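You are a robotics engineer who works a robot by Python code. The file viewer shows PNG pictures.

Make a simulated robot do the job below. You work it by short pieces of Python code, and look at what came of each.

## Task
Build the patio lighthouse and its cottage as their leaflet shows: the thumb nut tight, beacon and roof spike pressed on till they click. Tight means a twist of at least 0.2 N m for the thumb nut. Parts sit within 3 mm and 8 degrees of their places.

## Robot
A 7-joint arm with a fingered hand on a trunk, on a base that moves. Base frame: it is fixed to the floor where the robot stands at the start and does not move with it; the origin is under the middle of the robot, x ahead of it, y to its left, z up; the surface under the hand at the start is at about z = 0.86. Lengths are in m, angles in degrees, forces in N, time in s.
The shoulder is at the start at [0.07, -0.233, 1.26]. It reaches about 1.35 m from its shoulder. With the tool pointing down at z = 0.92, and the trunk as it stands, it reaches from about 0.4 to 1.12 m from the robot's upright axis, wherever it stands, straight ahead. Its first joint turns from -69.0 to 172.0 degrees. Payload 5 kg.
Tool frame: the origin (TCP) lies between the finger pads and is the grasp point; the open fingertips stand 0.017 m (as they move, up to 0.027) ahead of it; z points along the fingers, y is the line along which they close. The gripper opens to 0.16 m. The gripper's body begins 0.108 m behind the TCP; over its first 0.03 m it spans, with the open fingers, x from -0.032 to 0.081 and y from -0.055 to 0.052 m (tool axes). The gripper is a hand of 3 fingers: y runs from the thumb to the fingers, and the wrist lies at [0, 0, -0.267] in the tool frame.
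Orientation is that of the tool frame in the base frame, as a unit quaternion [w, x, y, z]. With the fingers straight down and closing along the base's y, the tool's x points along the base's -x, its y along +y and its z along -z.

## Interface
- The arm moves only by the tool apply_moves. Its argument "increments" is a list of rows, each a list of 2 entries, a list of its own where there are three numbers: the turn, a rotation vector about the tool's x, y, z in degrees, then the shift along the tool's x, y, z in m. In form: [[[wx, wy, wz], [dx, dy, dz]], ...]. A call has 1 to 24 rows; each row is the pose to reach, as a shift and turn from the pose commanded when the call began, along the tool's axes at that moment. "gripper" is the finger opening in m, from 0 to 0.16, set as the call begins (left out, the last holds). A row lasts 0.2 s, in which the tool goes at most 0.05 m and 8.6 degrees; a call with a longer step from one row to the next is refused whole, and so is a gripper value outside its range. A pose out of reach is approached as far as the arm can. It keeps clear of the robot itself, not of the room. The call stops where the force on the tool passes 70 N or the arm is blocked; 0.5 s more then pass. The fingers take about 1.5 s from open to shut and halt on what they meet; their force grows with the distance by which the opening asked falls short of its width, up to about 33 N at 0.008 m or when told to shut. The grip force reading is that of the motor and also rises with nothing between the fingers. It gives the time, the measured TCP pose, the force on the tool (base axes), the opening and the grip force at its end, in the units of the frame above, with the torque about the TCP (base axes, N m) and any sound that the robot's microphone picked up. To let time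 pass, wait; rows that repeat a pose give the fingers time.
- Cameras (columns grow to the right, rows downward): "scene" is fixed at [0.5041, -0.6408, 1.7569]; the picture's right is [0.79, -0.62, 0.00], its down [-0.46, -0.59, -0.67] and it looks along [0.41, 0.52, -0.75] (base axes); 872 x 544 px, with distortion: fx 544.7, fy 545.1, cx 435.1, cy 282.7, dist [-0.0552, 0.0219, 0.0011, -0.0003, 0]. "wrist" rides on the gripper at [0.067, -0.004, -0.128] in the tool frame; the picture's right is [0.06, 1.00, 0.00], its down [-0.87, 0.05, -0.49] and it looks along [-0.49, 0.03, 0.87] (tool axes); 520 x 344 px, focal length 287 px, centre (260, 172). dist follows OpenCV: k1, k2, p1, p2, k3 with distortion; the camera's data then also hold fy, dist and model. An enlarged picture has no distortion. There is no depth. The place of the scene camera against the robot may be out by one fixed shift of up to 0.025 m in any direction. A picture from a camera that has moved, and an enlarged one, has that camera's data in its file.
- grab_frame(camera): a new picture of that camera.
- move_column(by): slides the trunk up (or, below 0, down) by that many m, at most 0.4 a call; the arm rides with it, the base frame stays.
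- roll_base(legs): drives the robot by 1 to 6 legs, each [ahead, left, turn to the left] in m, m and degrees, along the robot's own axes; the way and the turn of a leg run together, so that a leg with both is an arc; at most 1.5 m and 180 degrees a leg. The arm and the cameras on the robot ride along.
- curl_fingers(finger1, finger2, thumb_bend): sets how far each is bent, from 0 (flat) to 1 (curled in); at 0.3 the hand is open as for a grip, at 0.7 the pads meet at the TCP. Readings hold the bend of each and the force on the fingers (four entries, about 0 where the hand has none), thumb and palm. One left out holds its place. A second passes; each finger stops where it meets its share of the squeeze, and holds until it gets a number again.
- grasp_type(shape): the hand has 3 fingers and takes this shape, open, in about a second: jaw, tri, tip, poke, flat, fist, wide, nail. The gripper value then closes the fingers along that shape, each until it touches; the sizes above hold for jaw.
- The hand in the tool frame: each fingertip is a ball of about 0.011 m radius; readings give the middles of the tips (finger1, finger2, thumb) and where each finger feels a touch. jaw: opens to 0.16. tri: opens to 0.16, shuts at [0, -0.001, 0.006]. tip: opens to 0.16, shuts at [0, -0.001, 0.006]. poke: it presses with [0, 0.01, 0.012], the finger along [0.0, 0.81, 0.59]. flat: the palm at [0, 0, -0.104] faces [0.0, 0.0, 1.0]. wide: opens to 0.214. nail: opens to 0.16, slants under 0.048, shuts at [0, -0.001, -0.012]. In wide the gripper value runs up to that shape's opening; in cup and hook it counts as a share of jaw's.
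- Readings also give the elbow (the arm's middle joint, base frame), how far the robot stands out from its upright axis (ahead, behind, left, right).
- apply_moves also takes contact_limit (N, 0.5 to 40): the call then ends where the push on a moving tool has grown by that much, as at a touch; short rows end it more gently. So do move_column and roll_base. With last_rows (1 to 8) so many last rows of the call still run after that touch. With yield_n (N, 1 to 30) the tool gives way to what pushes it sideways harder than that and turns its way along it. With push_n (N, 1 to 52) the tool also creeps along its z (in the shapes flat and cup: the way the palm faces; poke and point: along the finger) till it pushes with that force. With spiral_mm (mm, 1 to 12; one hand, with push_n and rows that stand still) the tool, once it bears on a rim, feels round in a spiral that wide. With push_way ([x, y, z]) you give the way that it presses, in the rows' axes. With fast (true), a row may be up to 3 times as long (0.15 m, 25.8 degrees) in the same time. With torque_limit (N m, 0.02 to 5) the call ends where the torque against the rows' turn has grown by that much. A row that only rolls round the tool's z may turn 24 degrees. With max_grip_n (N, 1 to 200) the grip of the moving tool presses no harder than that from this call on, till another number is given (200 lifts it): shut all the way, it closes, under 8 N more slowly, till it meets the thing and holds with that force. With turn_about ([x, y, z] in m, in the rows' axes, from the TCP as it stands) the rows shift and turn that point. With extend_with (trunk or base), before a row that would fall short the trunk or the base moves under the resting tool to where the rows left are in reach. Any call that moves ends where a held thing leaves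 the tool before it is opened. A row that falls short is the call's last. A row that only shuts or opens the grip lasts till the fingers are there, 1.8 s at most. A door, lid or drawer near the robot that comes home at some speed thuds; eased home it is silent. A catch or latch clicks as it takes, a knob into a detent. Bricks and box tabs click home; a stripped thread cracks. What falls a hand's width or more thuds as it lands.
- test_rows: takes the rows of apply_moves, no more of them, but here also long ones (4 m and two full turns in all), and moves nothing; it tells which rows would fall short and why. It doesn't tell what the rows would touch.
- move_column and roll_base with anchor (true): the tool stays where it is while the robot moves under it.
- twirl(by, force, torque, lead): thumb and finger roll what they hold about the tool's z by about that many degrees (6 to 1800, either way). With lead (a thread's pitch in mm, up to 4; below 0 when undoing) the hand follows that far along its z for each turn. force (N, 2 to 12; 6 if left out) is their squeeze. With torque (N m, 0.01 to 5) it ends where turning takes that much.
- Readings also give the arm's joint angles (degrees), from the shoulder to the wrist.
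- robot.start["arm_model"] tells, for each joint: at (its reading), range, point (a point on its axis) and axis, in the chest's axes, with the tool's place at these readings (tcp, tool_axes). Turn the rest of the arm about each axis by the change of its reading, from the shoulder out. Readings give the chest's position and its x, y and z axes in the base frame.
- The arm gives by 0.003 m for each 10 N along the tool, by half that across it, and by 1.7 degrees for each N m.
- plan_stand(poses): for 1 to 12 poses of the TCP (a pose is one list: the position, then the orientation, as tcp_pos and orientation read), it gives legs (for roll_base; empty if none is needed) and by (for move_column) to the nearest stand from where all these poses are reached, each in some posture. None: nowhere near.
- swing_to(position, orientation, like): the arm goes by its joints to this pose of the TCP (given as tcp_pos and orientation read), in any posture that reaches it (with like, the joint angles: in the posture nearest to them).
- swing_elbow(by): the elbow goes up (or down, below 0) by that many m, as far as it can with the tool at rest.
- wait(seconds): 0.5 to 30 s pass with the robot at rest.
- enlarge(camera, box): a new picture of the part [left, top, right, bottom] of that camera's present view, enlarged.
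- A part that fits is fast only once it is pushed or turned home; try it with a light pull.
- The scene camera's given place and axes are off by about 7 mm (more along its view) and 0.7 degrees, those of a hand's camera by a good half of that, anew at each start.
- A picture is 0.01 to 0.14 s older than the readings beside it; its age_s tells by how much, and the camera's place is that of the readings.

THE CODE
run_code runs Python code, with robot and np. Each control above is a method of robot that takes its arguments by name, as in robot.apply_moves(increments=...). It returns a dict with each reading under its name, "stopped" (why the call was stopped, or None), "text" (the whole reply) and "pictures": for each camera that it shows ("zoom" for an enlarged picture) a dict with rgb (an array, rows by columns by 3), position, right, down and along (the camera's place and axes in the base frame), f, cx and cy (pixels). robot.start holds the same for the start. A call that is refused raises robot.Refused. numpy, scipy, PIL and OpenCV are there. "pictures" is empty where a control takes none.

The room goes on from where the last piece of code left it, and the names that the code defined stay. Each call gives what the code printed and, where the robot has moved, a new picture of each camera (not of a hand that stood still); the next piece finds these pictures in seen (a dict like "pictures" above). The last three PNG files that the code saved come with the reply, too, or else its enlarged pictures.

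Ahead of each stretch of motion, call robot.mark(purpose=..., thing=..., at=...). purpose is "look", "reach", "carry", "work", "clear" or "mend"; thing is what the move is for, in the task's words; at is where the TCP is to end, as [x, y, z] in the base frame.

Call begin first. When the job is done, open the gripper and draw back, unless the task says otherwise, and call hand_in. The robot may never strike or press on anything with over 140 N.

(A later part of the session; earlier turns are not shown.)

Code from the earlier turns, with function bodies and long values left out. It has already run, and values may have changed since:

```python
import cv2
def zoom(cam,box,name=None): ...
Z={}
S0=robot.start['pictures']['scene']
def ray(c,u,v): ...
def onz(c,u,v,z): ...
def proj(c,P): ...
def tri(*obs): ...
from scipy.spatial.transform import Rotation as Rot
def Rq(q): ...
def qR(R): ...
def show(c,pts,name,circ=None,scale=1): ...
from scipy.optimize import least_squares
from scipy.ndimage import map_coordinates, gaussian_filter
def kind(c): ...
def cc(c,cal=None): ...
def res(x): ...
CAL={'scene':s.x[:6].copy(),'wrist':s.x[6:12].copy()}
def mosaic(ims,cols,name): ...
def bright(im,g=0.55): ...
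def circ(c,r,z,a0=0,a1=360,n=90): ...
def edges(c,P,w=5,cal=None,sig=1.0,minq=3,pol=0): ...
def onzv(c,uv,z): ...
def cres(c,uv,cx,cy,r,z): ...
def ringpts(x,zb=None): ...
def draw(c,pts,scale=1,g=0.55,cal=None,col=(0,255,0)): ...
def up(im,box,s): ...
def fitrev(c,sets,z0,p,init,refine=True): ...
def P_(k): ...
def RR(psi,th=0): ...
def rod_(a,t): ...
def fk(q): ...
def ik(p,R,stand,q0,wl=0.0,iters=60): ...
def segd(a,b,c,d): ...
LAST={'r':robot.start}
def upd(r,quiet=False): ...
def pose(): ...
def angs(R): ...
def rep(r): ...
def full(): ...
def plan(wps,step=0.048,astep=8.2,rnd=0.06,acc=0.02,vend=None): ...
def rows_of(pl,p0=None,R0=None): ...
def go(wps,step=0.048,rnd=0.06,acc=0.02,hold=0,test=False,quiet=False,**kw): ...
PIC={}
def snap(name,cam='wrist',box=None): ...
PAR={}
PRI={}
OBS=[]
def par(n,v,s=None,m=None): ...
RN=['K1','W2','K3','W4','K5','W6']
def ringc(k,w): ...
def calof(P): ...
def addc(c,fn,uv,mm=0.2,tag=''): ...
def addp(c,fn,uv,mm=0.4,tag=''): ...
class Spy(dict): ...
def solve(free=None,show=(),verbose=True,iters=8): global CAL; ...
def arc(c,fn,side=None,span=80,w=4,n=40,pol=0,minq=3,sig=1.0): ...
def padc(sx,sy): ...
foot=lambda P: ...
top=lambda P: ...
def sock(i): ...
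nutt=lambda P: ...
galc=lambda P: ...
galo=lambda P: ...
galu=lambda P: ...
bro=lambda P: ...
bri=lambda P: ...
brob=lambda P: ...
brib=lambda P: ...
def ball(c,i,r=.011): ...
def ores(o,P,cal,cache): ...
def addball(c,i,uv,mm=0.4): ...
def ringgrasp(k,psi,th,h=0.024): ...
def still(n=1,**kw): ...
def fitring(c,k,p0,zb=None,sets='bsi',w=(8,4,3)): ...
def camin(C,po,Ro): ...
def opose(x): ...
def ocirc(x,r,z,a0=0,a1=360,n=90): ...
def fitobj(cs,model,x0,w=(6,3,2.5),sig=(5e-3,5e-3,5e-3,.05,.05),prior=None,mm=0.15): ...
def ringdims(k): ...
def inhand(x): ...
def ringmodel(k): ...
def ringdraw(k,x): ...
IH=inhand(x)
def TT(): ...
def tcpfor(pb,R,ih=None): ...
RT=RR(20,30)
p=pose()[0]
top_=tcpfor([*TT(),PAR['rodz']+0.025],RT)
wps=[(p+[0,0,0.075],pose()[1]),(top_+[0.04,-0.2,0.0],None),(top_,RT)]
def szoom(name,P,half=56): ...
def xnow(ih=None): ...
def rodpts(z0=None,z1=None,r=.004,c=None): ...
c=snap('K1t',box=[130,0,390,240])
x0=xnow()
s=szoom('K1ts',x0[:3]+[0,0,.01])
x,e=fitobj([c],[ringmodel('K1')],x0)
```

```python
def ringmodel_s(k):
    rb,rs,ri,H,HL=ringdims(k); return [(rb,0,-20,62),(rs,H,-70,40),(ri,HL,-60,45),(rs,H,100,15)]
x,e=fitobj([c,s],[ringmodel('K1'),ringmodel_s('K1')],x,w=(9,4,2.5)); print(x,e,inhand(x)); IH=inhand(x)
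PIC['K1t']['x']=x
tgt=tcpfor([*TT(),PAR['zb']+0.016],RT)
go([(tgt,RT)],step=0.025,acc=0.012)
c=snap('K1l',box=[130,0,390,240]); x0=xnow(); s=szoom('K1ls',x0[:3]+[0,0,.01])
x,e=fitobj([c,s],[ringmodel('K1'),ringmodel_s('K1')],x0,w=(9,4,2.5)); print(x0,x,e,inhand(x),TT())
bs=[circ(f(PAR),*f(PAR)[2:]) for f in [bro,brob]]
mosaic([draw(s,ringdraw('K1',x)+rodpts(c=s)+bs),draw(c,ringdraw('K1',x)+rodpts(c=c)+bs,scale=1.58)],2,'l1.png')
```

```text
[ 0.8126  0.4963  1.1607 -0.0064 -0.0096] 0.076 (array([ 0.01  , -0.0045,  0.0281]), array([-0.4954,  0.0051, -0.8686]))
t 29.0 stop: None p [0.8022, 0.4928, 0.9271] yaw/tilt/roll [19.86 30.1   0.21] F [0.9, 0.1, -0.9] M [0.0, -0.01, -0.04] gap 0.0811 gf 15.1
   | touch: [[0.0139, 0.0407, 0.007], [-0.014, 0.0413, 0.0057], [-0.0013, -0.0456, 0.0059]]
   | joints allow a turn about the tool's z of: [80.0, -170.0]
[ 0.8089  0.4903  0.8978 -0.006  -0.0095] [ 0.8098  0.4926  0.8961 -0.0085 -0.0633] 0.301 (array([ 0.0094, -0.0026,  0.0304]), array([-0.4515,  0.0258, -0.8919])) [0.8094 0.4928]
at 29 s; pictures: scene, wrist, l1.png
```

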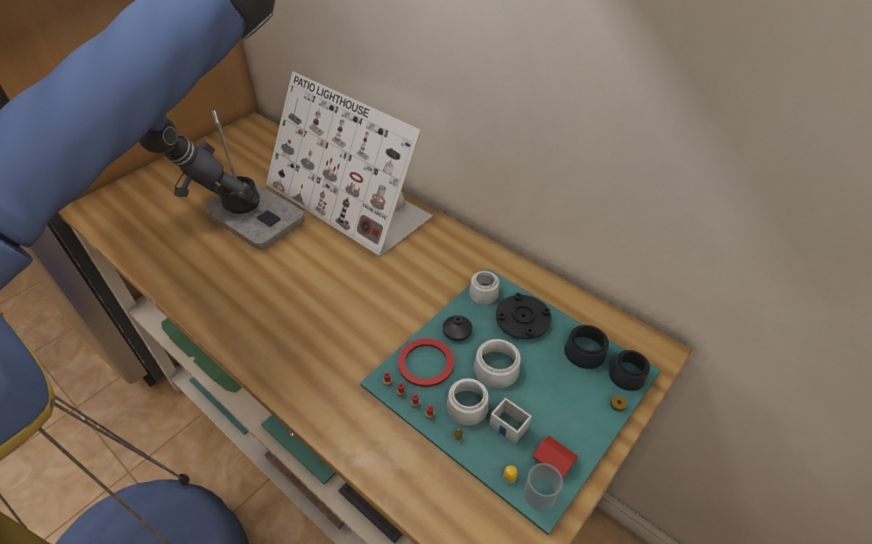

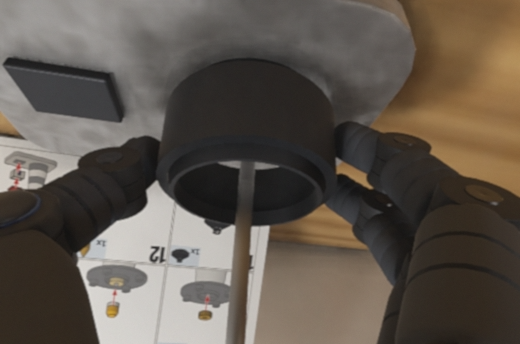

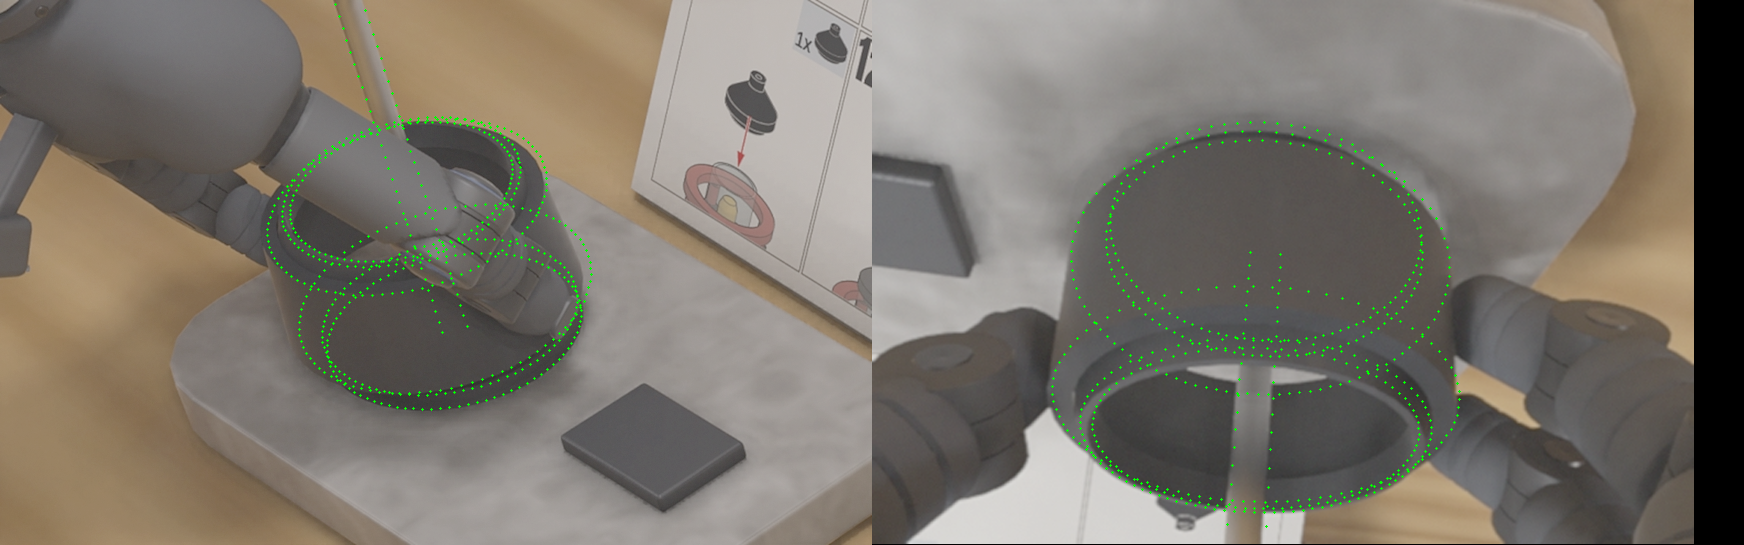

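```python
# --- general edge-based bundle adjustment with a small unknown error for each arm pose ---
POSES={}
def pid(c):
    if 'tcp' not in c: return None
    key=tuple(np.round(np.r_[c['tcp'],c['R'][:,0]],5))
    if key not in POSES:
        POSES[key]=n='q%d_'%len(POSES)
        for i in range(6): par(n+str(i),0,.0004 if i<3 else .0015)
    return POSES[key]
def tool(c,P):
    n=pid(c); e=np.array([P[n+str(i)] for i in range(6)])
    return c['tcp']+e[:3],Rot.from_rotvec(e[3:]).as_matrix()@c['R']
def camP(c,P):
    k=kind(c); C=cc(c,{k:np.array([P[k[0]+str(i)] for i in range(6)])})
    if k=='wrist' and 'tcp' in c:
        p,R=tool(c,P); D=R@c['R'].T
        C['position']=p+D@(C['position']-c['tcp'])
        for a in ('right','down','along'): C[a]=D@C[a]
    return C
for k in ('w0','w1'): Z[k]['tcp'],Z[k]['R']=PIC['start_w']['tcp'],PIC['start_w']['R']
def ores(o,P):
    c=o['c']
    if o['k']=='s':
        C=cc(c,{'wrist':np.array([P['w%d'%i] for i in range(6)])}); x,y,z,r=o['fn'](P); uv=o['uv']
        d=C['along']+((uv[:,0]-C['cx'])/C['f'])[:,None]*C['right']+((uv[:,1]-C['cy'])/C['f'])[:,None]*C['down']; d/=np.linalg.norm(d,axis=1)[:,None]
        return (np.linalg.norm(np.cross(d,np.array([x,y,z])-C['position']),axis=1)-r)*1e3/o['mmpx']
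    C=camP(c,P)
    if o['k']=='c': return cres(C,o['uv'],*o['fn'](P))
    if o['k']=='e': return ((proj(C,o['fn'](P))[o['ii']]-o['uv'])*o['n']).sum(1)
    return proj(C,np.array(o['fn'](P)))-o['uv']
def deps(o):
    if 'deps' not in o:
        sp=Spy(PAR); pid(o['c']); sp.update(PAR); sp.used=set(); ores(o,sp); o['deps']=sp.used
    return o['deps']
def solve(free=None,show=(),iters=4,obs=None,rob=0.4,verbose=True):
    global CAL
    obs=OBS if obs is None else obs
    for o in obs: deps(o)
    alld=set().union(*[o['deps'] for o in obs])
    names=[n for n in PAR if n in alld and (free is None or n.startswith(tuple(free)))]; ix={n:i for i,n in enumerate(names)}
    act=[(o,[n for n in o['deps'] if n in ix]) for o in obs]; act=[a for a in act if a[1]]
    for it in range(iters):
        A=np.zeros((len(names),)*2);b=np.zeros(len(names))
        for o,d in act:
            r=ores(o,PAR)
            if 'J' not in o or o['Jd']!=d or o['k']=='e' and it==0 and o.get('fresh',0):
                J=[]
                for n in d:
                    v=PAR[n];PAR[n]=v+1e-6;J.append((ores(o,PAR)-r)/1e-6);PAR[n]=v
                o['J']=np.stack(J,1);o['Jd']=d
            J=o['J']; rr=rob*(4 if it==0 else 2 if it==1 else 1)
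            w=1/(1+(r*o['mmpx']/rr)**2)**(0.5 if o['k']=='p' else 1)/o['sg']**2; ii=[ix[n] for n in d]
            A[np.ix_(ii,ii)]+=J.T@(J*w[:,None]); b[ii]+=J.T@(r*w); o['r']=r
        for n,(m,s) in PRI.items():
            if n in ix: A[ix[n],ix[n]]+=1/s**2; b[ix[n]]+=(PAR[n]-m)/s**2
        A+=np.eye(len(names))*1e-2; dx=-np.linalg.solve(A,b)
        for n in names: PAR[n]+=dx[ix[n]]
    CAL=calof(PAR); sd=np.sqrt(np.diag(np.linalg.inv(A)))
    if verbose: print('bad:',' '.join('%s:%.2f'%(o['tag'],np.median(abs(o['r']))*o['mmpx']) for o,d in act if np.median(abs(o['r']))*o['mmpx']>0.35))
    if show: print(' '.join('%s=%.4f(%.1f)'%(n,PAR[n],sd[ix[n]]*1e3) for n in names if n.startswith(tuple(show))))
def smooth(c,sig=1.0):
    if '_im' not in c: c['_im']=gaussian_filter(bright(c['rgb'],0.6).astype(float),(sig,sig,0))
    return c['_im']
def adde(c,fn,wmm=1.0,mm=0.2,tag='',pol=0,minq=3,mask=None):
    """edge along the 3D curve fn(P); search +-wmm"""
    pid(c); C=camP(c,PAR); X=fn(PAR); uv=proj(C,X); d=np.median((X-C['position'])@C['along']); mmpx=1e3*d/C['f']
    t=np.gradient(uv,axis=0); t/=np.linalg.norm(t,axis=1)[:,None]; nr=np.stack([t[:,1],-t[:,0]],1)
    w=max(wmm/mmpx,1.5); s=np.arange(-w-1,w+1.01,0.25); im=smooth(c); H,W=im.shape[:2]; ii=[];out=[]
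    for j,(p,n_) in enumerate(zip(uv,nr)):
        q=p+s[:,None]*n_
        if q.min()<1 or q[:,0].max()>W-2 or q[:,1].max()>H-2 or (mask is not None and not mask(*p)): continue
        v=np.stack([map_coordinates(im[...,k],[q[:,1],q[:,0]],order=1) for k in range(3)],1)
        dd=v[4:]-v[:-4]; g=np.linalg.norm(dd,axis=1)
        if pol: g=g*(np.sign(dd.sum(1))==pol)
        i=np.argmax(g)
        if g[i]<minq or i==0 or i==len(g)-1: continue
        lo=max(0,i-6);hi=min(len(g),i+7); wt=np.maximum(g[lo:hi]-0.7*g[i],0)
        ii.append(j); out.append(p+n_*((s[2:-2][lo:hi]*wt).sum()/wt.sum()))
    if len(ii)<3: return None
    o=dict(c=c,k='e',fn=fn,ii=np.array(ii),uv=np.array(out),n=nr[ii],sg=mm/mmpx*np.sqrt(max(1,len(X)/3)),tag=tag,mmpx=mmpx); OBS.append(o); return o
def drop(tag): OBS[:]=[o for o in OBS if not o['tag'].startswith(tag)]
# frames: functions P -> (origin, rotation) of a turned part
def held(name,c):
    def F(P):
        p,R=tool(c,P); a=np.array([P[name+'a'],P[name+'b'],0.]); a[2]=-np.sqrt(1-a@a)
        return p+R@np.array([P[name+k] for k in 'xyz']),R@a
    return F
def newheld(name,o,a,s=.004,sa=.03):
    for k,v in zip('xyz',o): par(name+k,v,s)
    par(name+'a',a[0],sa); par(name+'b',a[1],sa)
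def getheld(name):
    a=np.array([PAR[name+'a'],PAR[name+'b'],0.]); a[2]=-np.sqrt(1-a@a); return np.array([PAR[name+k] for k in 'xyz']),a
UP=np.array([0,0,1.])
def val(v,P): return v(P) if callable(v) else P[v] if isinstance(v,str) else v
def basis(F,P,c):
    o,a=F(P); e1=c['position']-o; e1=e1-a*(e1@a); D=np.linalg.norm(e1); e1/=D; return o,a,e1,np.cross(a,e1),D
def Carc(F,c,r,z,a0=-180,a1=180,n=None):
    n=n or max(8,int(abs(a1-a0)/4)); t=np.radians(np.linspace(a0,a1,n))[:,None]
    def fn(P):
        o,a,e1,e2,D=basis(F,P,c); return o+a*val(z,P)+val(r,P)*(np.cos(t)*e1+np.sin(t)*e2)
    return fn
def Csil(F,c,r0,z0,r1,z1,side,u0=0.08,u1=0.92,n=14):
    u=np.linspace(u0,u1,n)[:,None]
    def fn(P):
        o,a,e1,e2,D=basis(F,P,c); R0,Z0,R1,Z1=[val(v,P) for v in (r0,z0,r1,z1)]
        hc=(c['position']-o)@a; ct=np.clip((R0+(R1-R0)*(hc-Z0)/(Z1-Z0))/D,-.99,.99); d=ct*e1+side*np.sqrt(1-ct*ct)*e2
        return o+a*(Z0+u*(Z1-Z0))+(R0+u*(R1-R0))*d
    return fn
def view(c,fns,scale=1,g=0.55,tag=None):
    im=bright(c['rgb'],g); pid(c); C=camP(c,PAR)
    if scale!=1: im=cv2.resize(im,None,fx=scale,fy=scale,interpolation=cv2.INTER_CUBIC)
    def dot(uv,col):
        for u,v in np.atleast_2d(uv):
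            if abs(u)<1e4 and abs(v)<1e4: cv2.circle(im,(int(round((u+.5)*scale-.5)),int(round((v+.5)*scale-.5))),1,col,-1)
    for o in OBS:
        if o['c'] is c and o['k']=='e': dot(o['uv'],(255,0,0))
    for f in fns: dot(proj(C,np.array(f(PAR))),(0,255,0))
    return im
Frod=lambda P:(np.array([P['Tx'],P['Ty'],P['zb']]),UP)
par('rodr',.004,.0003)
def rd(k):
    i=RN.index(k)
    return (lambda P:P['ra']-i*P['rb']),(lambda P:P['ra']-(i+1)*P['rb']),(lambda P:P['ra']-(i+1)*P['rb']-P['rc']),(lambda P:P['ra']-(i+1)*P['rb']-P['rc']+P['lw']),'H',(lambda P:P['H']+P['lip'])
par('lw',.0025,.0005)
def ringcurves(k,F,c):
    rb,rs,ri,ro,H,HL=rd(k); return [Carc(F,c,rb,0,-90,90),Carc(F,c,rs,H),Carc(F,c,ri,HL),Csil(F,c,rb,0,rs,H,1),Csil(F,c,rb,0,rs,H,-1)]
def ringedges(k,F,c,w,tag,bottom=True,thumb=True):
    rb,rs,ri,ro,H,HL=rd(k)
    if kind(c)=='wrist':
        L=[Carc(F,c,rs,H,-60,60),Carc(F,c,ri,HL,-35,35),Carc(F,c,ro,HL,150,210),Csil(F,c,rb,0,rs,H,1,.05,.3,6),Csil(F,c,rb,0,rs,H,-1,.05,.2,5)]
        L+=[Carc(F,c,rb,0,-75,75)] if bottom else [Carc(F,c,rb,0,40,75),Carc(F,c,rb,0,-75,-45)]
    else:
        L=[Csil(F,c,rb,0,rs,H,1),Csil(F,c,rb,0,rs,H,-1,.05,.4,7),Carc(F,c,rs,H,90,125),Carc(F,c,ro,HL,130,175)] if thumb else [Csil(F,c,rb,0,rs,H,1),Csil(F,c,rb,0,rs,H,-1),Carc(F,c,rs,H),Carc(F,c,ri,HL)]
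        L+=[Carc(F,c,rb,0,-85,30 if thumb else 85)] if bottom else [Carc(F,c,rb,0,-85,-45)]
    for i,f in enumerate(L): adde(c,f,w,tag=tag+str(i))
def rodedges(c,z0,z1,w,tag):
    for sd in (1,-1): adde(c,Csil(Frod,c,'rodr',z0,'rodr',z1,sd,0,1,20),w,tag=tag,minq=2)
newheld('hK1',[0.012,-0.003,0.0285],[-0.5,0.005])
for w in (2.5,1.2,0.7):
    drop('hK1')
    for n in ['K1t','K1ts','K1l','K1ls']: ringedges('K1',held('hK1',PIC[n]),PIC[n],w if n.endswith('s') else min(w,1.2),'hK1'+n,bottom=n[2]=='t')
    rodedges(PIC['K1t'],0.205,0.225,min(w,1.5),'hK1rod'); rodedges(PIC['K1l'],0.062,0.095,min(w,1.5),'hK1rod'); rodedges(PIC['K1ls'],0.085,0.13,w,'hK1rod'); rodedges(PIC['K1ts'],0.205,0.225,w,'hK1rod')
    if w>2: addc(PIC['K1l'],brob,np.array([(385,131),(330,138),(440,137)])/1.58,0.3,'collar')
    solve(show=['hK1','T','zb','zm','w','s0','s1','s2','rod','lw','ra','H'] if w<1 else (),verbose=w<1)
F=held('hK1',PIC['K1l']); print(F(PAR),TT(),PAR['zb'])
def both(k,name,sn,wn,extra=lambda c:[]):
    return [view(PIC[n],ringcurves(k,held(name,PIC[n]),PIC[n])+[Csil(Frod,PIC[n],'rodr',0,'rodr',.259,sd,0,1,60) for sd in(1,-1)]+extra(PIC[n]),scale=sc) for n,sc in ((sn,1),(wn,1.58))]
mosaic(both('K1','hK1','K1ts','K1t')+both('K1','hK1','K1ls','K1l',lambda c:[Carc(Frod,c,'bro',0,-80,80)]),2,'l1.png')
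```

```text
bad: rod:0.48 rod:0.69 p1:0.42 p1:0.40 thumb:0.76 galu:0.49 bring:0.61 bring:0.45 bring:0.64 bring:0.62 bring:0.74 bring:0.49 collar:0.41 hK1K1t0:0.46 hK1K1t5:0.41 hK1K1ts3:0.61 hK1K1ls0:0.39
s0=0.0063(1.1) w0=0.0042(0.3) s1=0.0041(1.2) w1=-0.0035(0.4) s2=0.0136(1.0) w2=-0.0004(0.8) w3=-0.0028(1.3) w4=-0.0017(1.2) w5=-0.0000(1.4) zm=0.8693(0.8) H=0.0379(0.1) ra=0.0468(0.1) Tx=0.8109(0.7) Ty=0.4922(0.4) zb=0.8841(0.8) rodz=1.1427(0.8) rodr=0.0040(0.0) lw=0.0026(0.3) hK1x=0.0100(0.4) hK1y=-0.0028(0.2) hK1z=0.0285(0.9) hK1a=-0.4901(2.2) hK1b=0.0016(3.3)
(array([0.8082, 0.4917, 0.8974]), array([-0.0143,  0.0004,  0.9999])) [0.8109 0.4922] 0.8841207781442464
at 29 s; pictures: l1.png
```

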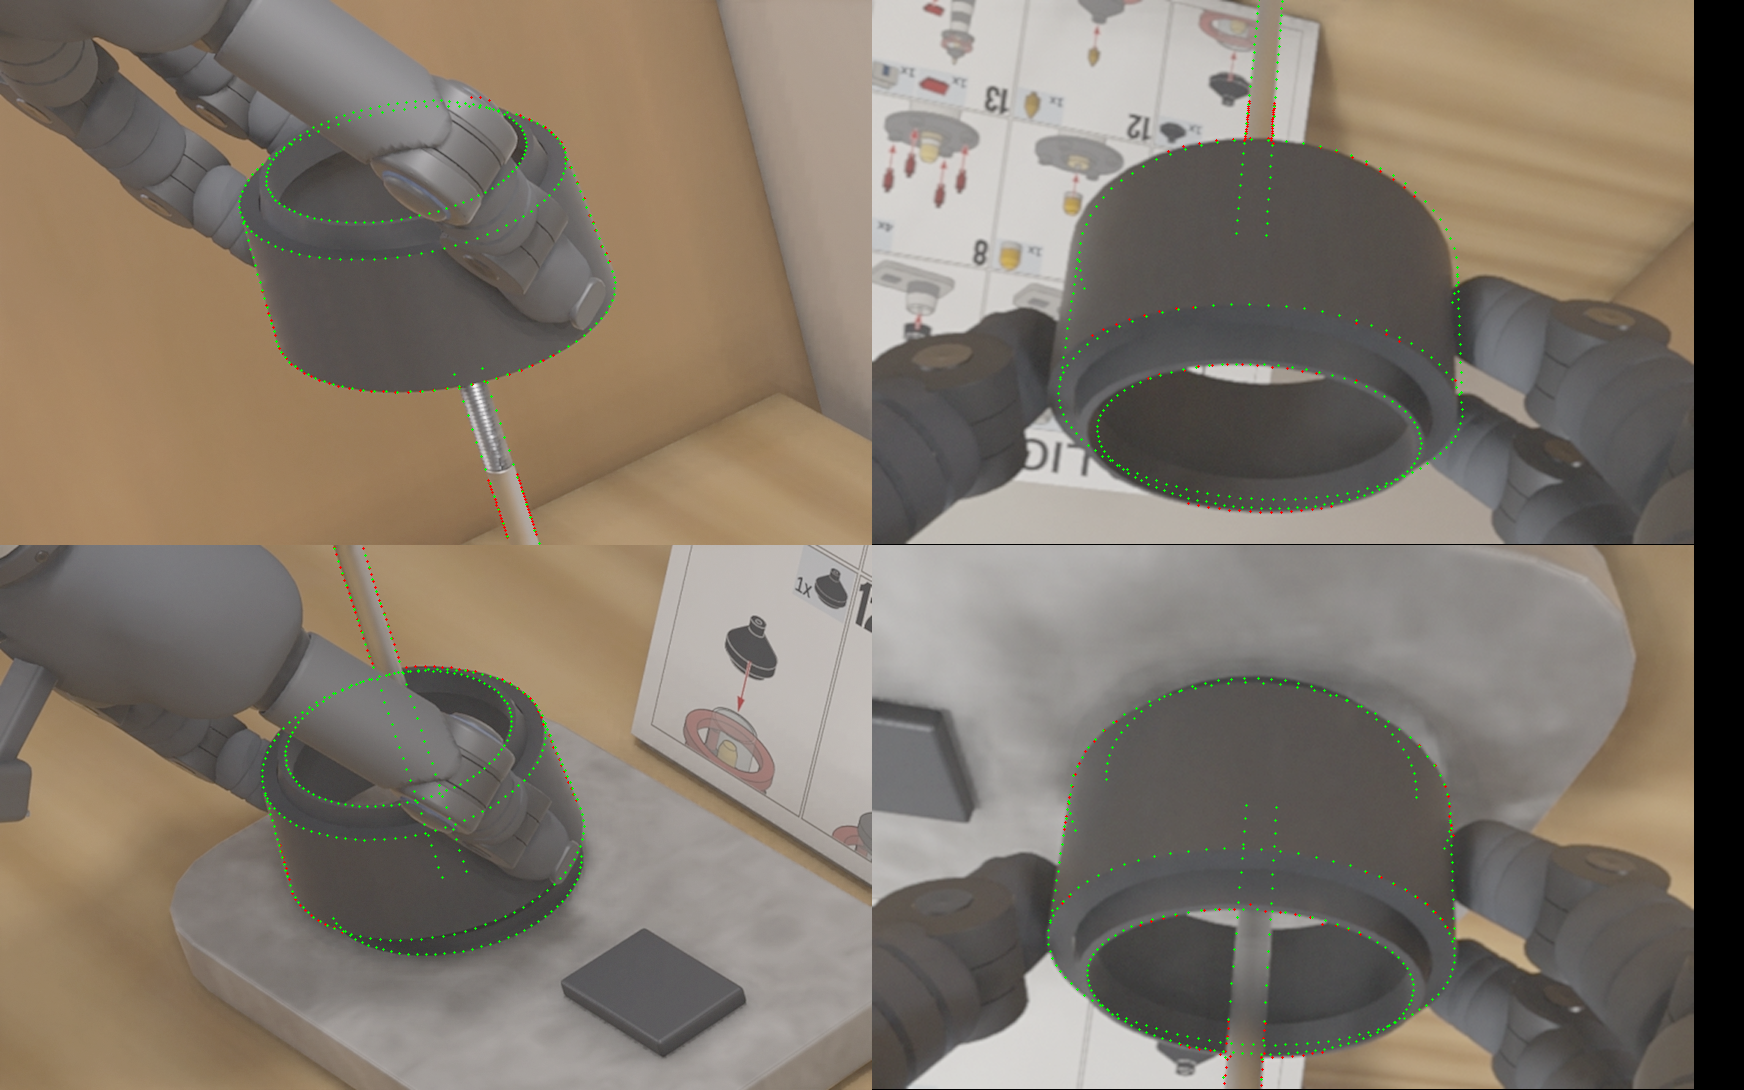

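```python
def Mof(c):
    M=np.stack([c['right'],c['down'],c['along']],1); U,_,Vt=np.linalg.svd(M); return U@Vt
for n in ['start_w','col_w','drv_w','K1h','K1m','K1g0','K1g1','K1t','K1l']:
    c=PIC[n]; print(n,c['R'].T@(c['position']-c['tcp']),Rot.from_matrix(c['R'].T@Mof(c)).as_rotvec(degrees=True))
r=robot.grab_frame(camera='wrist'); print([k for k in r]); print(r['text'])
```

```text
start_w [ 0.0685 -0.0048 -0.1279] [-23.6345 -22.2745  84.3747]
col_w [ 0.0673 -0.005  -0.1283] [-23.6137 -22.1388  84.2386]
drv_w [ 0.068  -0.0036 -0.1277] [-23.5322 -22.3382  84.422 ]
K1h [ 0.0675 -0.0042 -0.128 ] [-23.5583 -22.2889  84.3721]
K1m [ 0.0693 -0.0058 -0.1281] [-23.4955 -22.3147  84.4083]
K1g0 [ 0.0691 -0.0045 -0.1275] [-23.6102 -22.1363  84.3354]
K1g1 [ 0.0694 -0.0043 -0.1275] [-23.6211 -22.1961  84.3142]
K1t [ 0.0675 -0.0062 -0.1287] [-23.5763 -22.2653  84.3079]
K1l [ 0.0672 -0.0048 -0.1278] [-23.7285 -22.1446  84.2489]
['stopped', 'text', 'taken', 'pictures']
taken
at 29 s; pictures: none, as the robot has not moved
```

```python
print(LAST['r']['pictures'].keys())
for c in [LAST['r']['pictures'].get('wrist'),PIC['K1l'],seen['wrist'],r['pictures']['wrist']]:
    if c: print(c['position'],c['right'],c['along'],c['age_s'])
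for n in ['K1g0','K1g1']: print(PIC[n]['position'],PIC[n]['right'],PIC[n]['along'],PIC[n]['tcp'])
for key,n in POSES.items(): print(n,key[:3],np.array([PAR[n+str(i)] for i in range(6)])*1e3)
```

```text
dict_keys([])
[0.6888 0.447  1.004 ] [-0.392   0.9193 -0.035 ] [ 0.8     0.3219 -0.5064] 0.026
[0.6888 0.447  1.004 ] [-0.392   0.9193 -0.035 ] [ 0.8     0.3219 -0.5064] 0.026
[0.6888 0.447  1.004 ] [-0.392   0.9193 -0.035 ] [ 0.8     0.3219 -0.5064] 0.026
[ 0.9098 -0.3602  0.9742] [ 0.3243  0.9455 -0.0303] [ 0.808  -0.2936 -0.5108] [ 1.0259 -0.4024  0.8981]
[ 0.9096 -0.3601  0.9746] [ 0.324   0.9456 -0.029 ] [ 0.8086 -0.2928 -0.5104] [ 1.0259 -0.4023  0.8986]
q0_ (np.float64(0.8059), np.float64(0.4988), np.float64(1.19)) [ 0.115   0.4815 -0.2013  1.3389  0.008  -0.0007]
q1_ (np.float64(0.8022), np.float64(0.4928), np.float64(0.9271)) [-0.3211 -0.3214 -0.0445  0.17   -0.2535 -0.0371]
q2_ (np.float64(0.609), np.float64(0.3323), np.float64(1.1316)) [ 0.1394 -0.0013  0.0926  0.1278 -0.7644 -0.3059]
q3_ (np.float64(0.9725), np.float64(-0.3606), np.float64(1.0214)) [ 0.0151 -0.0503  0.1138 -0.5927  1.557   0.2504]
q4_ (np.float64(0.6101), np.float64(0.3323), np.float64(1.2115)) [-0.1324 -0.0577 -0.075  -0.4149  0.7554  0.137 ]
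q5_ (np.float64(0.6099), np.float64(0.3308), np.float64(1.2126)) [ 0.1755 -0.0562  0.0812 -0.0726 -1.012  -0.5576]
at 29 s; pictures: none, as the robot has not moved
```

```python
ws=[PIC[n] for n in ['start_w','col_w','drv_w','K1h','K1m','K1g0','K1t','K1l']]
MT=np.mean([c['R'].T@(c['position']-c['tcp']) for c in ws],0); MR=Rot.from_matrix([c['R'].T@Mof(c) for c in ws]).mean().as_matrix(); print(MT)
POSEC={}
def pid(c):
    if 'tcp' not in c: return None
    if '_pid' in c: return c['_pid']
    key=tuple(np.round(np.r_[c['tcp'],c['R'][:,0]],5))
    if key not in POSES: POSES[key]='q%d_'%len(POSES)
    n=POSES[key]
    if n not in POSEC:
        w=c if kind(c)=='wrist' else c.get('w') or [d for d in PIC.values() if kind(d)=='wrist' and np.allclose(d['tcp'],c['tcp'])][0]
        Rc=Mof(w)@MR.T; POSEC[n]=(w['position']-Rc@MT,Rc,Rot.from_matrix(c['R']@Rc.T).as_rotvec())
        for i in range(6): par(n+str(i),0,.0005 if i<3 else .0012)
    c['_pid']=n; return n
par('alpha',0.3,0.5); par('alphr',0.3,0.5)
def tool(c,P):
    n=pid(c); e=np.array([P[n+str(i)] for i in range(6)]); pc,Rc,dr=POSEC[n]
    return pc+P['alpha']*(c['tcp']-pc)+e[:3],Rot.from_rotvec(e[3:]+P['alphr']*dr).as_matrix()@Rc
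def camP(c,P):
    k=kind(c); e=np.array([P[k[0]+str(i)] for i in range(6)])
    if k=='scene': return cc(c,{k:e})
    p,R=tool(c,P); M=R@MR; C={a:c[a] for a in ('f','cx','cy')}; C['position']=p+R@MT+M@e[:3]; M=M@Rot.from_rotvec(e[3:]).as_matrix()
    C['right'],C['down'],C['along']=M.T; return C
def ores(o,P):
    c=o['c']; C=camP(c,P)
    if o['k']=='s':
        p,R=tool(c,P); X=p+R@c['tips'][int(o['tag'][-1])]; uv=o['uv']
        d=C['along']+((uv[:,0]-C['cx'])/C['f'])[:,None]*C['right']+((uv[:,1]-C['cy'])/C['f'])[:,None]*C['down']; d/=np.linalg.norm(d,axis=1)[:,None]
        return (np.linalg.norm(np.cross(d,X-C['position']),axis=1)-P['tr'])*1e3/o['mmpx']
    if o['k']=='c': return cres(C,o['uv'],*o['fn'](P))
    if o['k']=='e': return ((proj(C,o['fn'](P))[o['ii']]-o['uv'])*o['n']).sum(1)
    return proj(C,np.array(o['fn'](P)))-o['uv']
for o in OBS: o.pop('deps',0); o.pop('J',0)
def snap(name,cam='wrist',box=None):
    r=robot.grab_frame(camera=cam) if box is None else robot.enlarge(camera=cam,box=[int(round(b)) for b in box])
    c=dict(r['pictures'][cam if box is None else 'zoom']); c['tcp'],c['R']=pose(); c['tips']=np.array(LAST['r']['fingertips'])
    if cam=='scene':
        w=robot.grab_frame(camera='wrist')['pictures']['wrist']; c['w']={k:v for k,v in w.items() if k!='rgb'}
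    PIC[name]=c; pid(c); return c
for w in (2,1.0,0.7):
    drop('hK1')
    for n in ['K1t','K1ts','K1l','K1ls']: ringedges('K1',held('hK1',PIC[n]),PIC[n],w,'hK1'+n,bottom=n[2]=='t')
    rodedges(PIC['K1t'],0.205,0.225,w,'hK1rod'); rodedges(PIC['K1l'],0.062,0.095,w,'hK1rod'); rodedges(PIC['K1ls'],0.085,0.13,w,'hK1rod'); rodedges(PIC['K1ts'],0.205,0.225,w,'hK1rod')
    solve(show=['hK1','T','zb','zm','w','s0','s1','s2','rod','lw','ra','H','alph'] if w<1 else (),verbose=w<1)
F=held('hK1',PIC['K1l']); print(F(PAR),TT(),PAR['zb'])
for key,n in POSES.items(): print(n,np.array(key[:3]),np.array([PAR[n+str(i)] for i in range(6)])*1e3)
mosaic(both('K1','hK1','K1ts','K1t')+both('K1','hK1','K1ls','K1l',lambda c:[Carc(Frod,c,'bro',0,-80,80)]),2,'l1.png')
```

```text
[ 0.068  -0.0049 -0.128 ]
bad: rod:0.50 rod:0.70 p1:0.47 p1:0.46 thumb:0.76 galu:0.49 bring:0.58 bring:0.39 bring:0.66 bring:0.60 bring:0.73 bring:0.49 hK1K1ls1:0.38
s0=0.0073(1.2) w0=0.0045(0.3) s1=0.0040(1.2) w1=-0.0029(0.4) s2=0.0138(1.1) w2=-0.0000(0.8) w3=-0.0022(1.2) w4=-0.0012(1.2) w5=-0.0013(1.3) zm=0.8695(0.9) H=0.0379(0.1) ra=0.0468(0.1) Tx=0.8110(0.7) Ty=0.4928(0.5) zb=0.8838(0.9) rodz=1.1425(0.8) rodr=0.0040(0.0) lw=0.0024(0.3) hK1x=0.0103(0.4) hK1y=-0.0027(0.2) hK1z=0.0281(0.8) hK1a=-0.4929(2.0) hK1b=0.0055(2.8) alpha=0.6115(268.6) alphr=0.1376(371.6)
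(array([0.808 , 0.4922, 0.8976]), array([-0.013 ,  0.0045,  0.9999])) [0.811  0.4928] 0.8837922981349889
q0_ [0.8059 0.4988 1.19  ] [-0.0007 -0.0608 -0.1979  0.3556 -0.0941  0.0336]
q1_ [0.8022 0.4928 0.9271] [-0.2581  0.0183 -0.1869 -0.0037 -0.3864  0.007 ]
q2_ [0.609  0.3323 1.1316] [ 0.0857 -0.002   0.0616  0.0404 -0.2119 -0.1038]
q3_ [ 0.9725 -0.3606  1.0214] [ 0.0924 -0.036   0.1888 -0.0697  0.8915 -0.2591]
q4_ [0.6101 0.3323 1.2115] [-0.1486 -0.0296 -0.0694 -0.112   0.3247  0.1027]
q5_ [0.6099 0.3308 1.2126] [ 0.2332  0.0659  0.1527  0.2558 -0.6003 -0.1395]
at 29 s; pictures: l1.png
```

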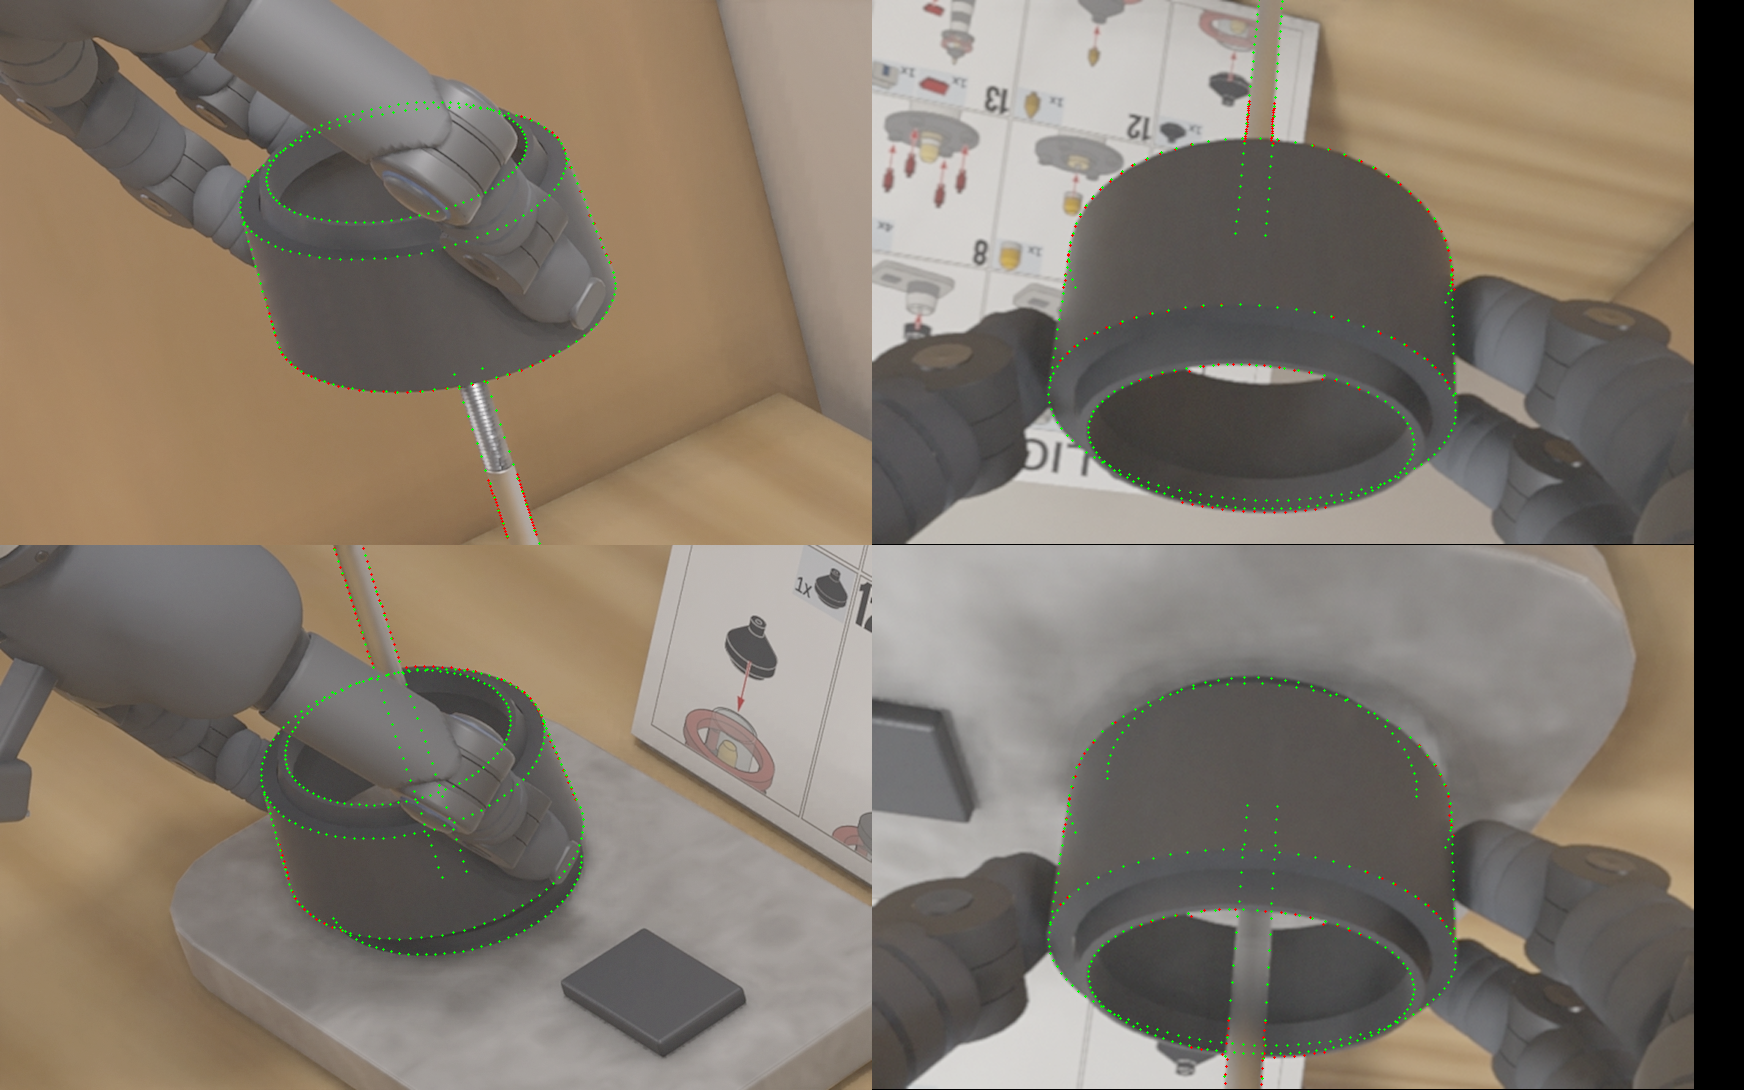

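```python
def lower(o,a,xy,zs,level=True,extra=None,**kw):
    """move held part (origin o, axis a, as measured) to xy, through the heights zs; first height is reached with the sideways fix done"""
    p,R=pose(); D=Rot.from_rotvec(np.cross(a,UP)).as_matrix() if level else np.eye(3)
    if extra is not None: D=extra@D
    pl=[(np.array([xy[0],xy[1],z])+D@(p-o),D@R) for z in zs]
    return upd(robot.apply_moves(increments=rows_of(pl),**kw))
o,a=F(PAR); zb=PAR['zb']
lower(o,a,TT(),[o[2]-.002,o[2]-.004]+list(np.arange(o[2]-.006,zb-.0035,-.002)),contact_limit=4)
print('bottom z now',o[2]+pose()[0][2]-0.9271,zb)
s=szoom('K1ds',[*TT(),zb+.02]); c=snap('K1d',box=[130,0,390,240])
mosaic(both('K1','hK1','K1ds','K1d'),2,'l1.png')
```

```text
t 31.4 stop: stopped in row 8: the force on the tool changed by as much as was asked; the commanded pose now lies on the row's line, as far along as the tool got p [0.8063, 0.4941, 0.9137] yaw/tilt/roll [20.07 29.11 -0.26] F [-0.9, 0.9, 1.0] M [0.0, 0.01, -0.01] gap 0.0811 gf 15.5
   | touch: [[0.0141, 0.0413, 0.0075], [-0.0141, 0.0412, 0.0064], [-0.0007, -0.0456, 0.0058]]
   | joints allow a turn about the tool's z of: [80.0, -170.0]
   | stopped in row 8: the force on the tool changed by as much as was asked; the commanded pose now lies on the row's line, as far along as the tool got
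bottom z now 0.8841807114665043 0.8837922981349889
at 31 s; pictures: scene, wrist, l1.png
```

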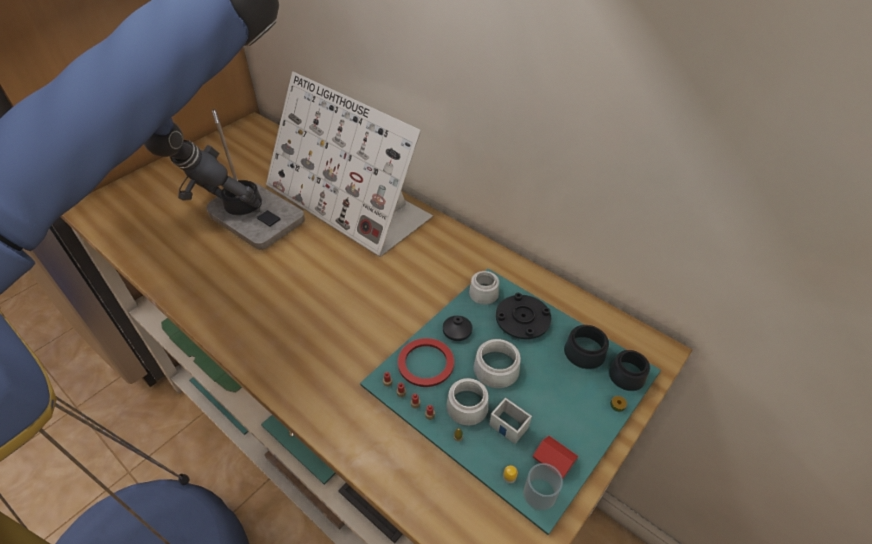

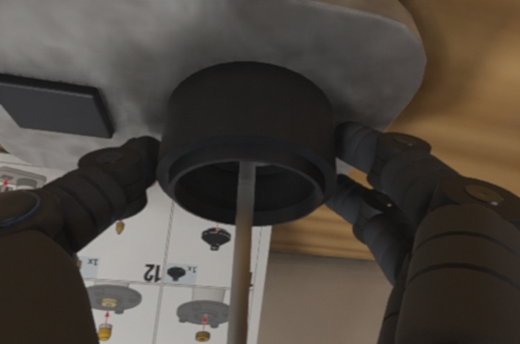

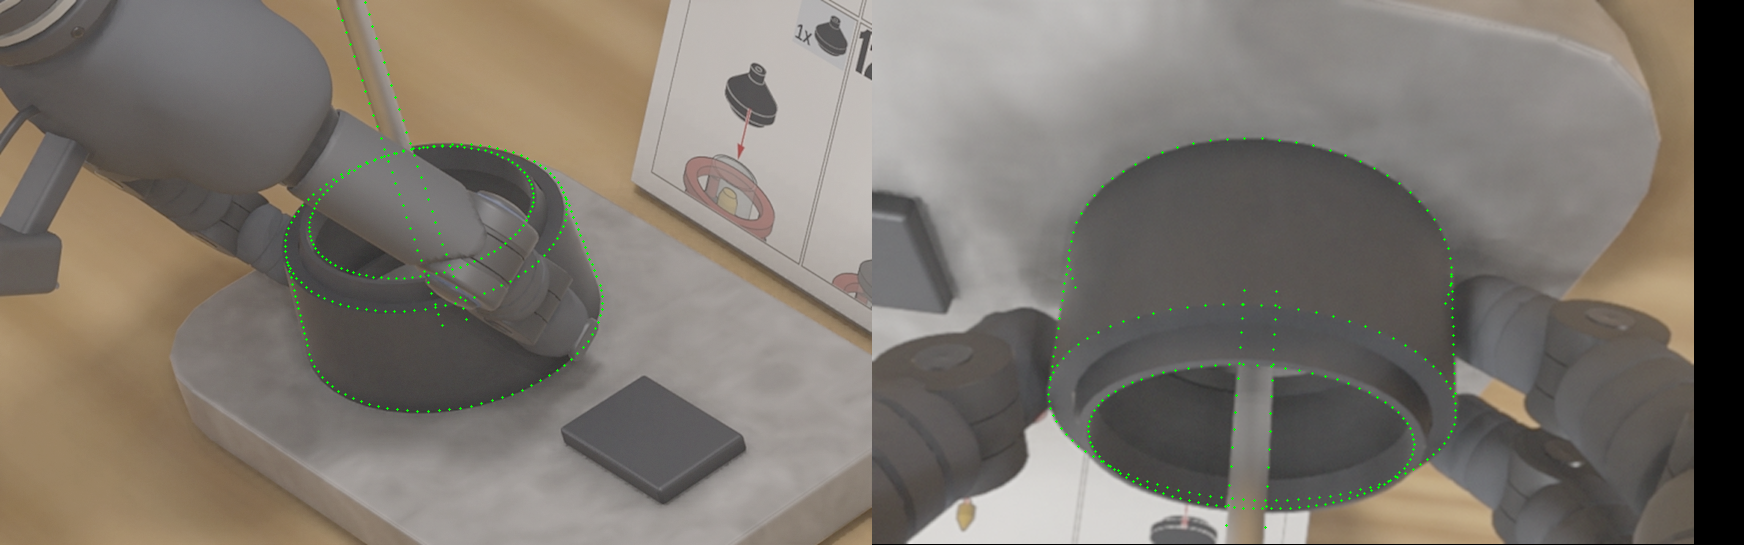

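```python
def go(wps,step=0.048,rnd=0.06,acc=0.02,hold=0,pre=0,test=False,quiet=False,**kw):
    pl=plan(wps,step=step,rnd=rnd,acc=acc); pl=[pose()]*pre+pl+[pl[-1]]*hold
    if len(pl)>24: raise ValueError('rows %d'%len(pl))
    if test: print(len(pl),robot.test_rows(increments=rows_of(pl))['text']); return
    return upd(robot.apply_moves(increments=rows_of(pl),**kw),quiet)
def rep(r):
    print('t',r.get('clock'),'p',r.get('tcp_pos'),'ytr',angs(Rq(r['orientation'])),'F',r.get('wrist_force'),'M',r.get('wrist_torque'),'gap',r.get('finger_gap'),'gf',r.get('grasp_force'),'q',r.get('joint angles'))
    known=('clock','tcp_pos','orientation','wrist_force','wrist_torque','finger_gap','grasp_force','shape','bend','finger forces','fingertips','joint angles','elbow','trunk travel','robot x','stands out','chest','joints allow')
    for l in r['text'].split('\n'):
        if l.strip() and not l.startswith(known): print('   |',l)
def hd(psi): return np.array([np.cos(np.radians(psi)),np.sin(np.radians(psi)),0])
def Fmat(k): return lambda P:(np.array([P[k+'x'],P[k+'y'],P['zm']]),UP)
def wzoom(name,P,half):
    w=robot.grab_frame(camera='wrist')['pictures']['wrist']; u,v=proj(cc(w),np.array(P)); hv=half*344/520
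    u=np.clip(u,half,520-half); v=np.clip(v,hv,344-hv); return snap(name,'wrist',[u-half,v-hv,u+half,v+hv])
def lookring(k):
    c=wzoom(k+'h',Fmat(k)(PAR)[0]+[0,0,.02],125); rb,rs,ri,ro,H,HL=rd(k); F=Fmat(k); n=pid(c)
    for w in (2,0.8):
        drop('m'+k)
        for i,f in enumerate([Carc(F,c,rb,0,-75,75),Carc(F,c,rs,H,-60,60),Carc(F,c,ri,HL,-40,40),Csil(F,c,rb,0,rs,H,1),Csil(F,c,rb,0,rs,H,-1)]): adde(c,f,w,tag='m'+k+str(i))
        solve(free=[n],verbose=w<1,show=[n] if w<1 else ())
    return view(c,ringcurves(k,F,c),scale=1.58)
def truepose(c): return tool(c,PAR)
def gotrue(c,wps,**kw):
    """waypoints are given in the measured world; shift them by the pose error found for picture c"""
    d=pose()[0]-tool(c,PAR)[0]
    return go([(np.array(w[0])+d,)+tuple(w[1:]) for w in wps],**kw)
p,R=pose(); g,Rg=ringgrasp('W2',10,30)
robot.mark(purpose='clear',thing='largest black tower ring',at=list(p-0.085*hd(20)+[0,0,.1]))
still(1,gripper=0.108)
robot.mark(purpose='reach',thing='large white tower ring',at=list(g))
wps=[(p-0.1*hd(20)+[0,0,.115],R,0.035),(g+[-.06,.12,.125],None),(g+[0,0,0.06],Rg)]
go(wps,test=True,acc=.024,rnd=.07); go(wps,acc=.024,rnd=.07)
im=lookring('W2'); s=szoom('K1fs',[*TT(),PAR['zb']+.02])
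mosaic([view(s,ringcurves('K1',Frod,s)),im],2,'l1.png')
```

```text
t 32.7 p [0.8065, 0.4941, 0.9134] ytr [20.07 29.11 -0.26] F [0.5, -0.4, 0.2] M [-0.01, 0.02, -0.02] gap 0.1063 gf 0.0 q [107.4, -3.1, -121.9, 108.0, -58.8, -21.9, 100.1]
   | mean force: [-0.22, 0.04, 0.33]
22 every row is in reach
fingertips at the last pose, as now bent (base frame): [[0.952, -0.198, 0.945], [0.977, -0.194, 0.961], [0.986, -0.324, 0.954]]
t 38.2 p [0.9716, -0.2593, 0.9579] ytr [ 9.88 30.36 -0.05] F [-0.6, 0.7, 0.0] M [0.01, 0.03, 0.0] gap 0.1062 gf 0.1 q [111.3, 80.9, -122.3, 113.8, -52.0, -17.4, 28.2]
bad: 
q7_0=0.0009(0.2) q7_1=-0.0004(0.1) q7_2=0.0001(0.2) q7_3=-0.0001(1.1) q7_4=-0.0002(1.2) q7_5=-0.0000(1.2)
at 38 s; pictures: scene, wrist, l1.png
```

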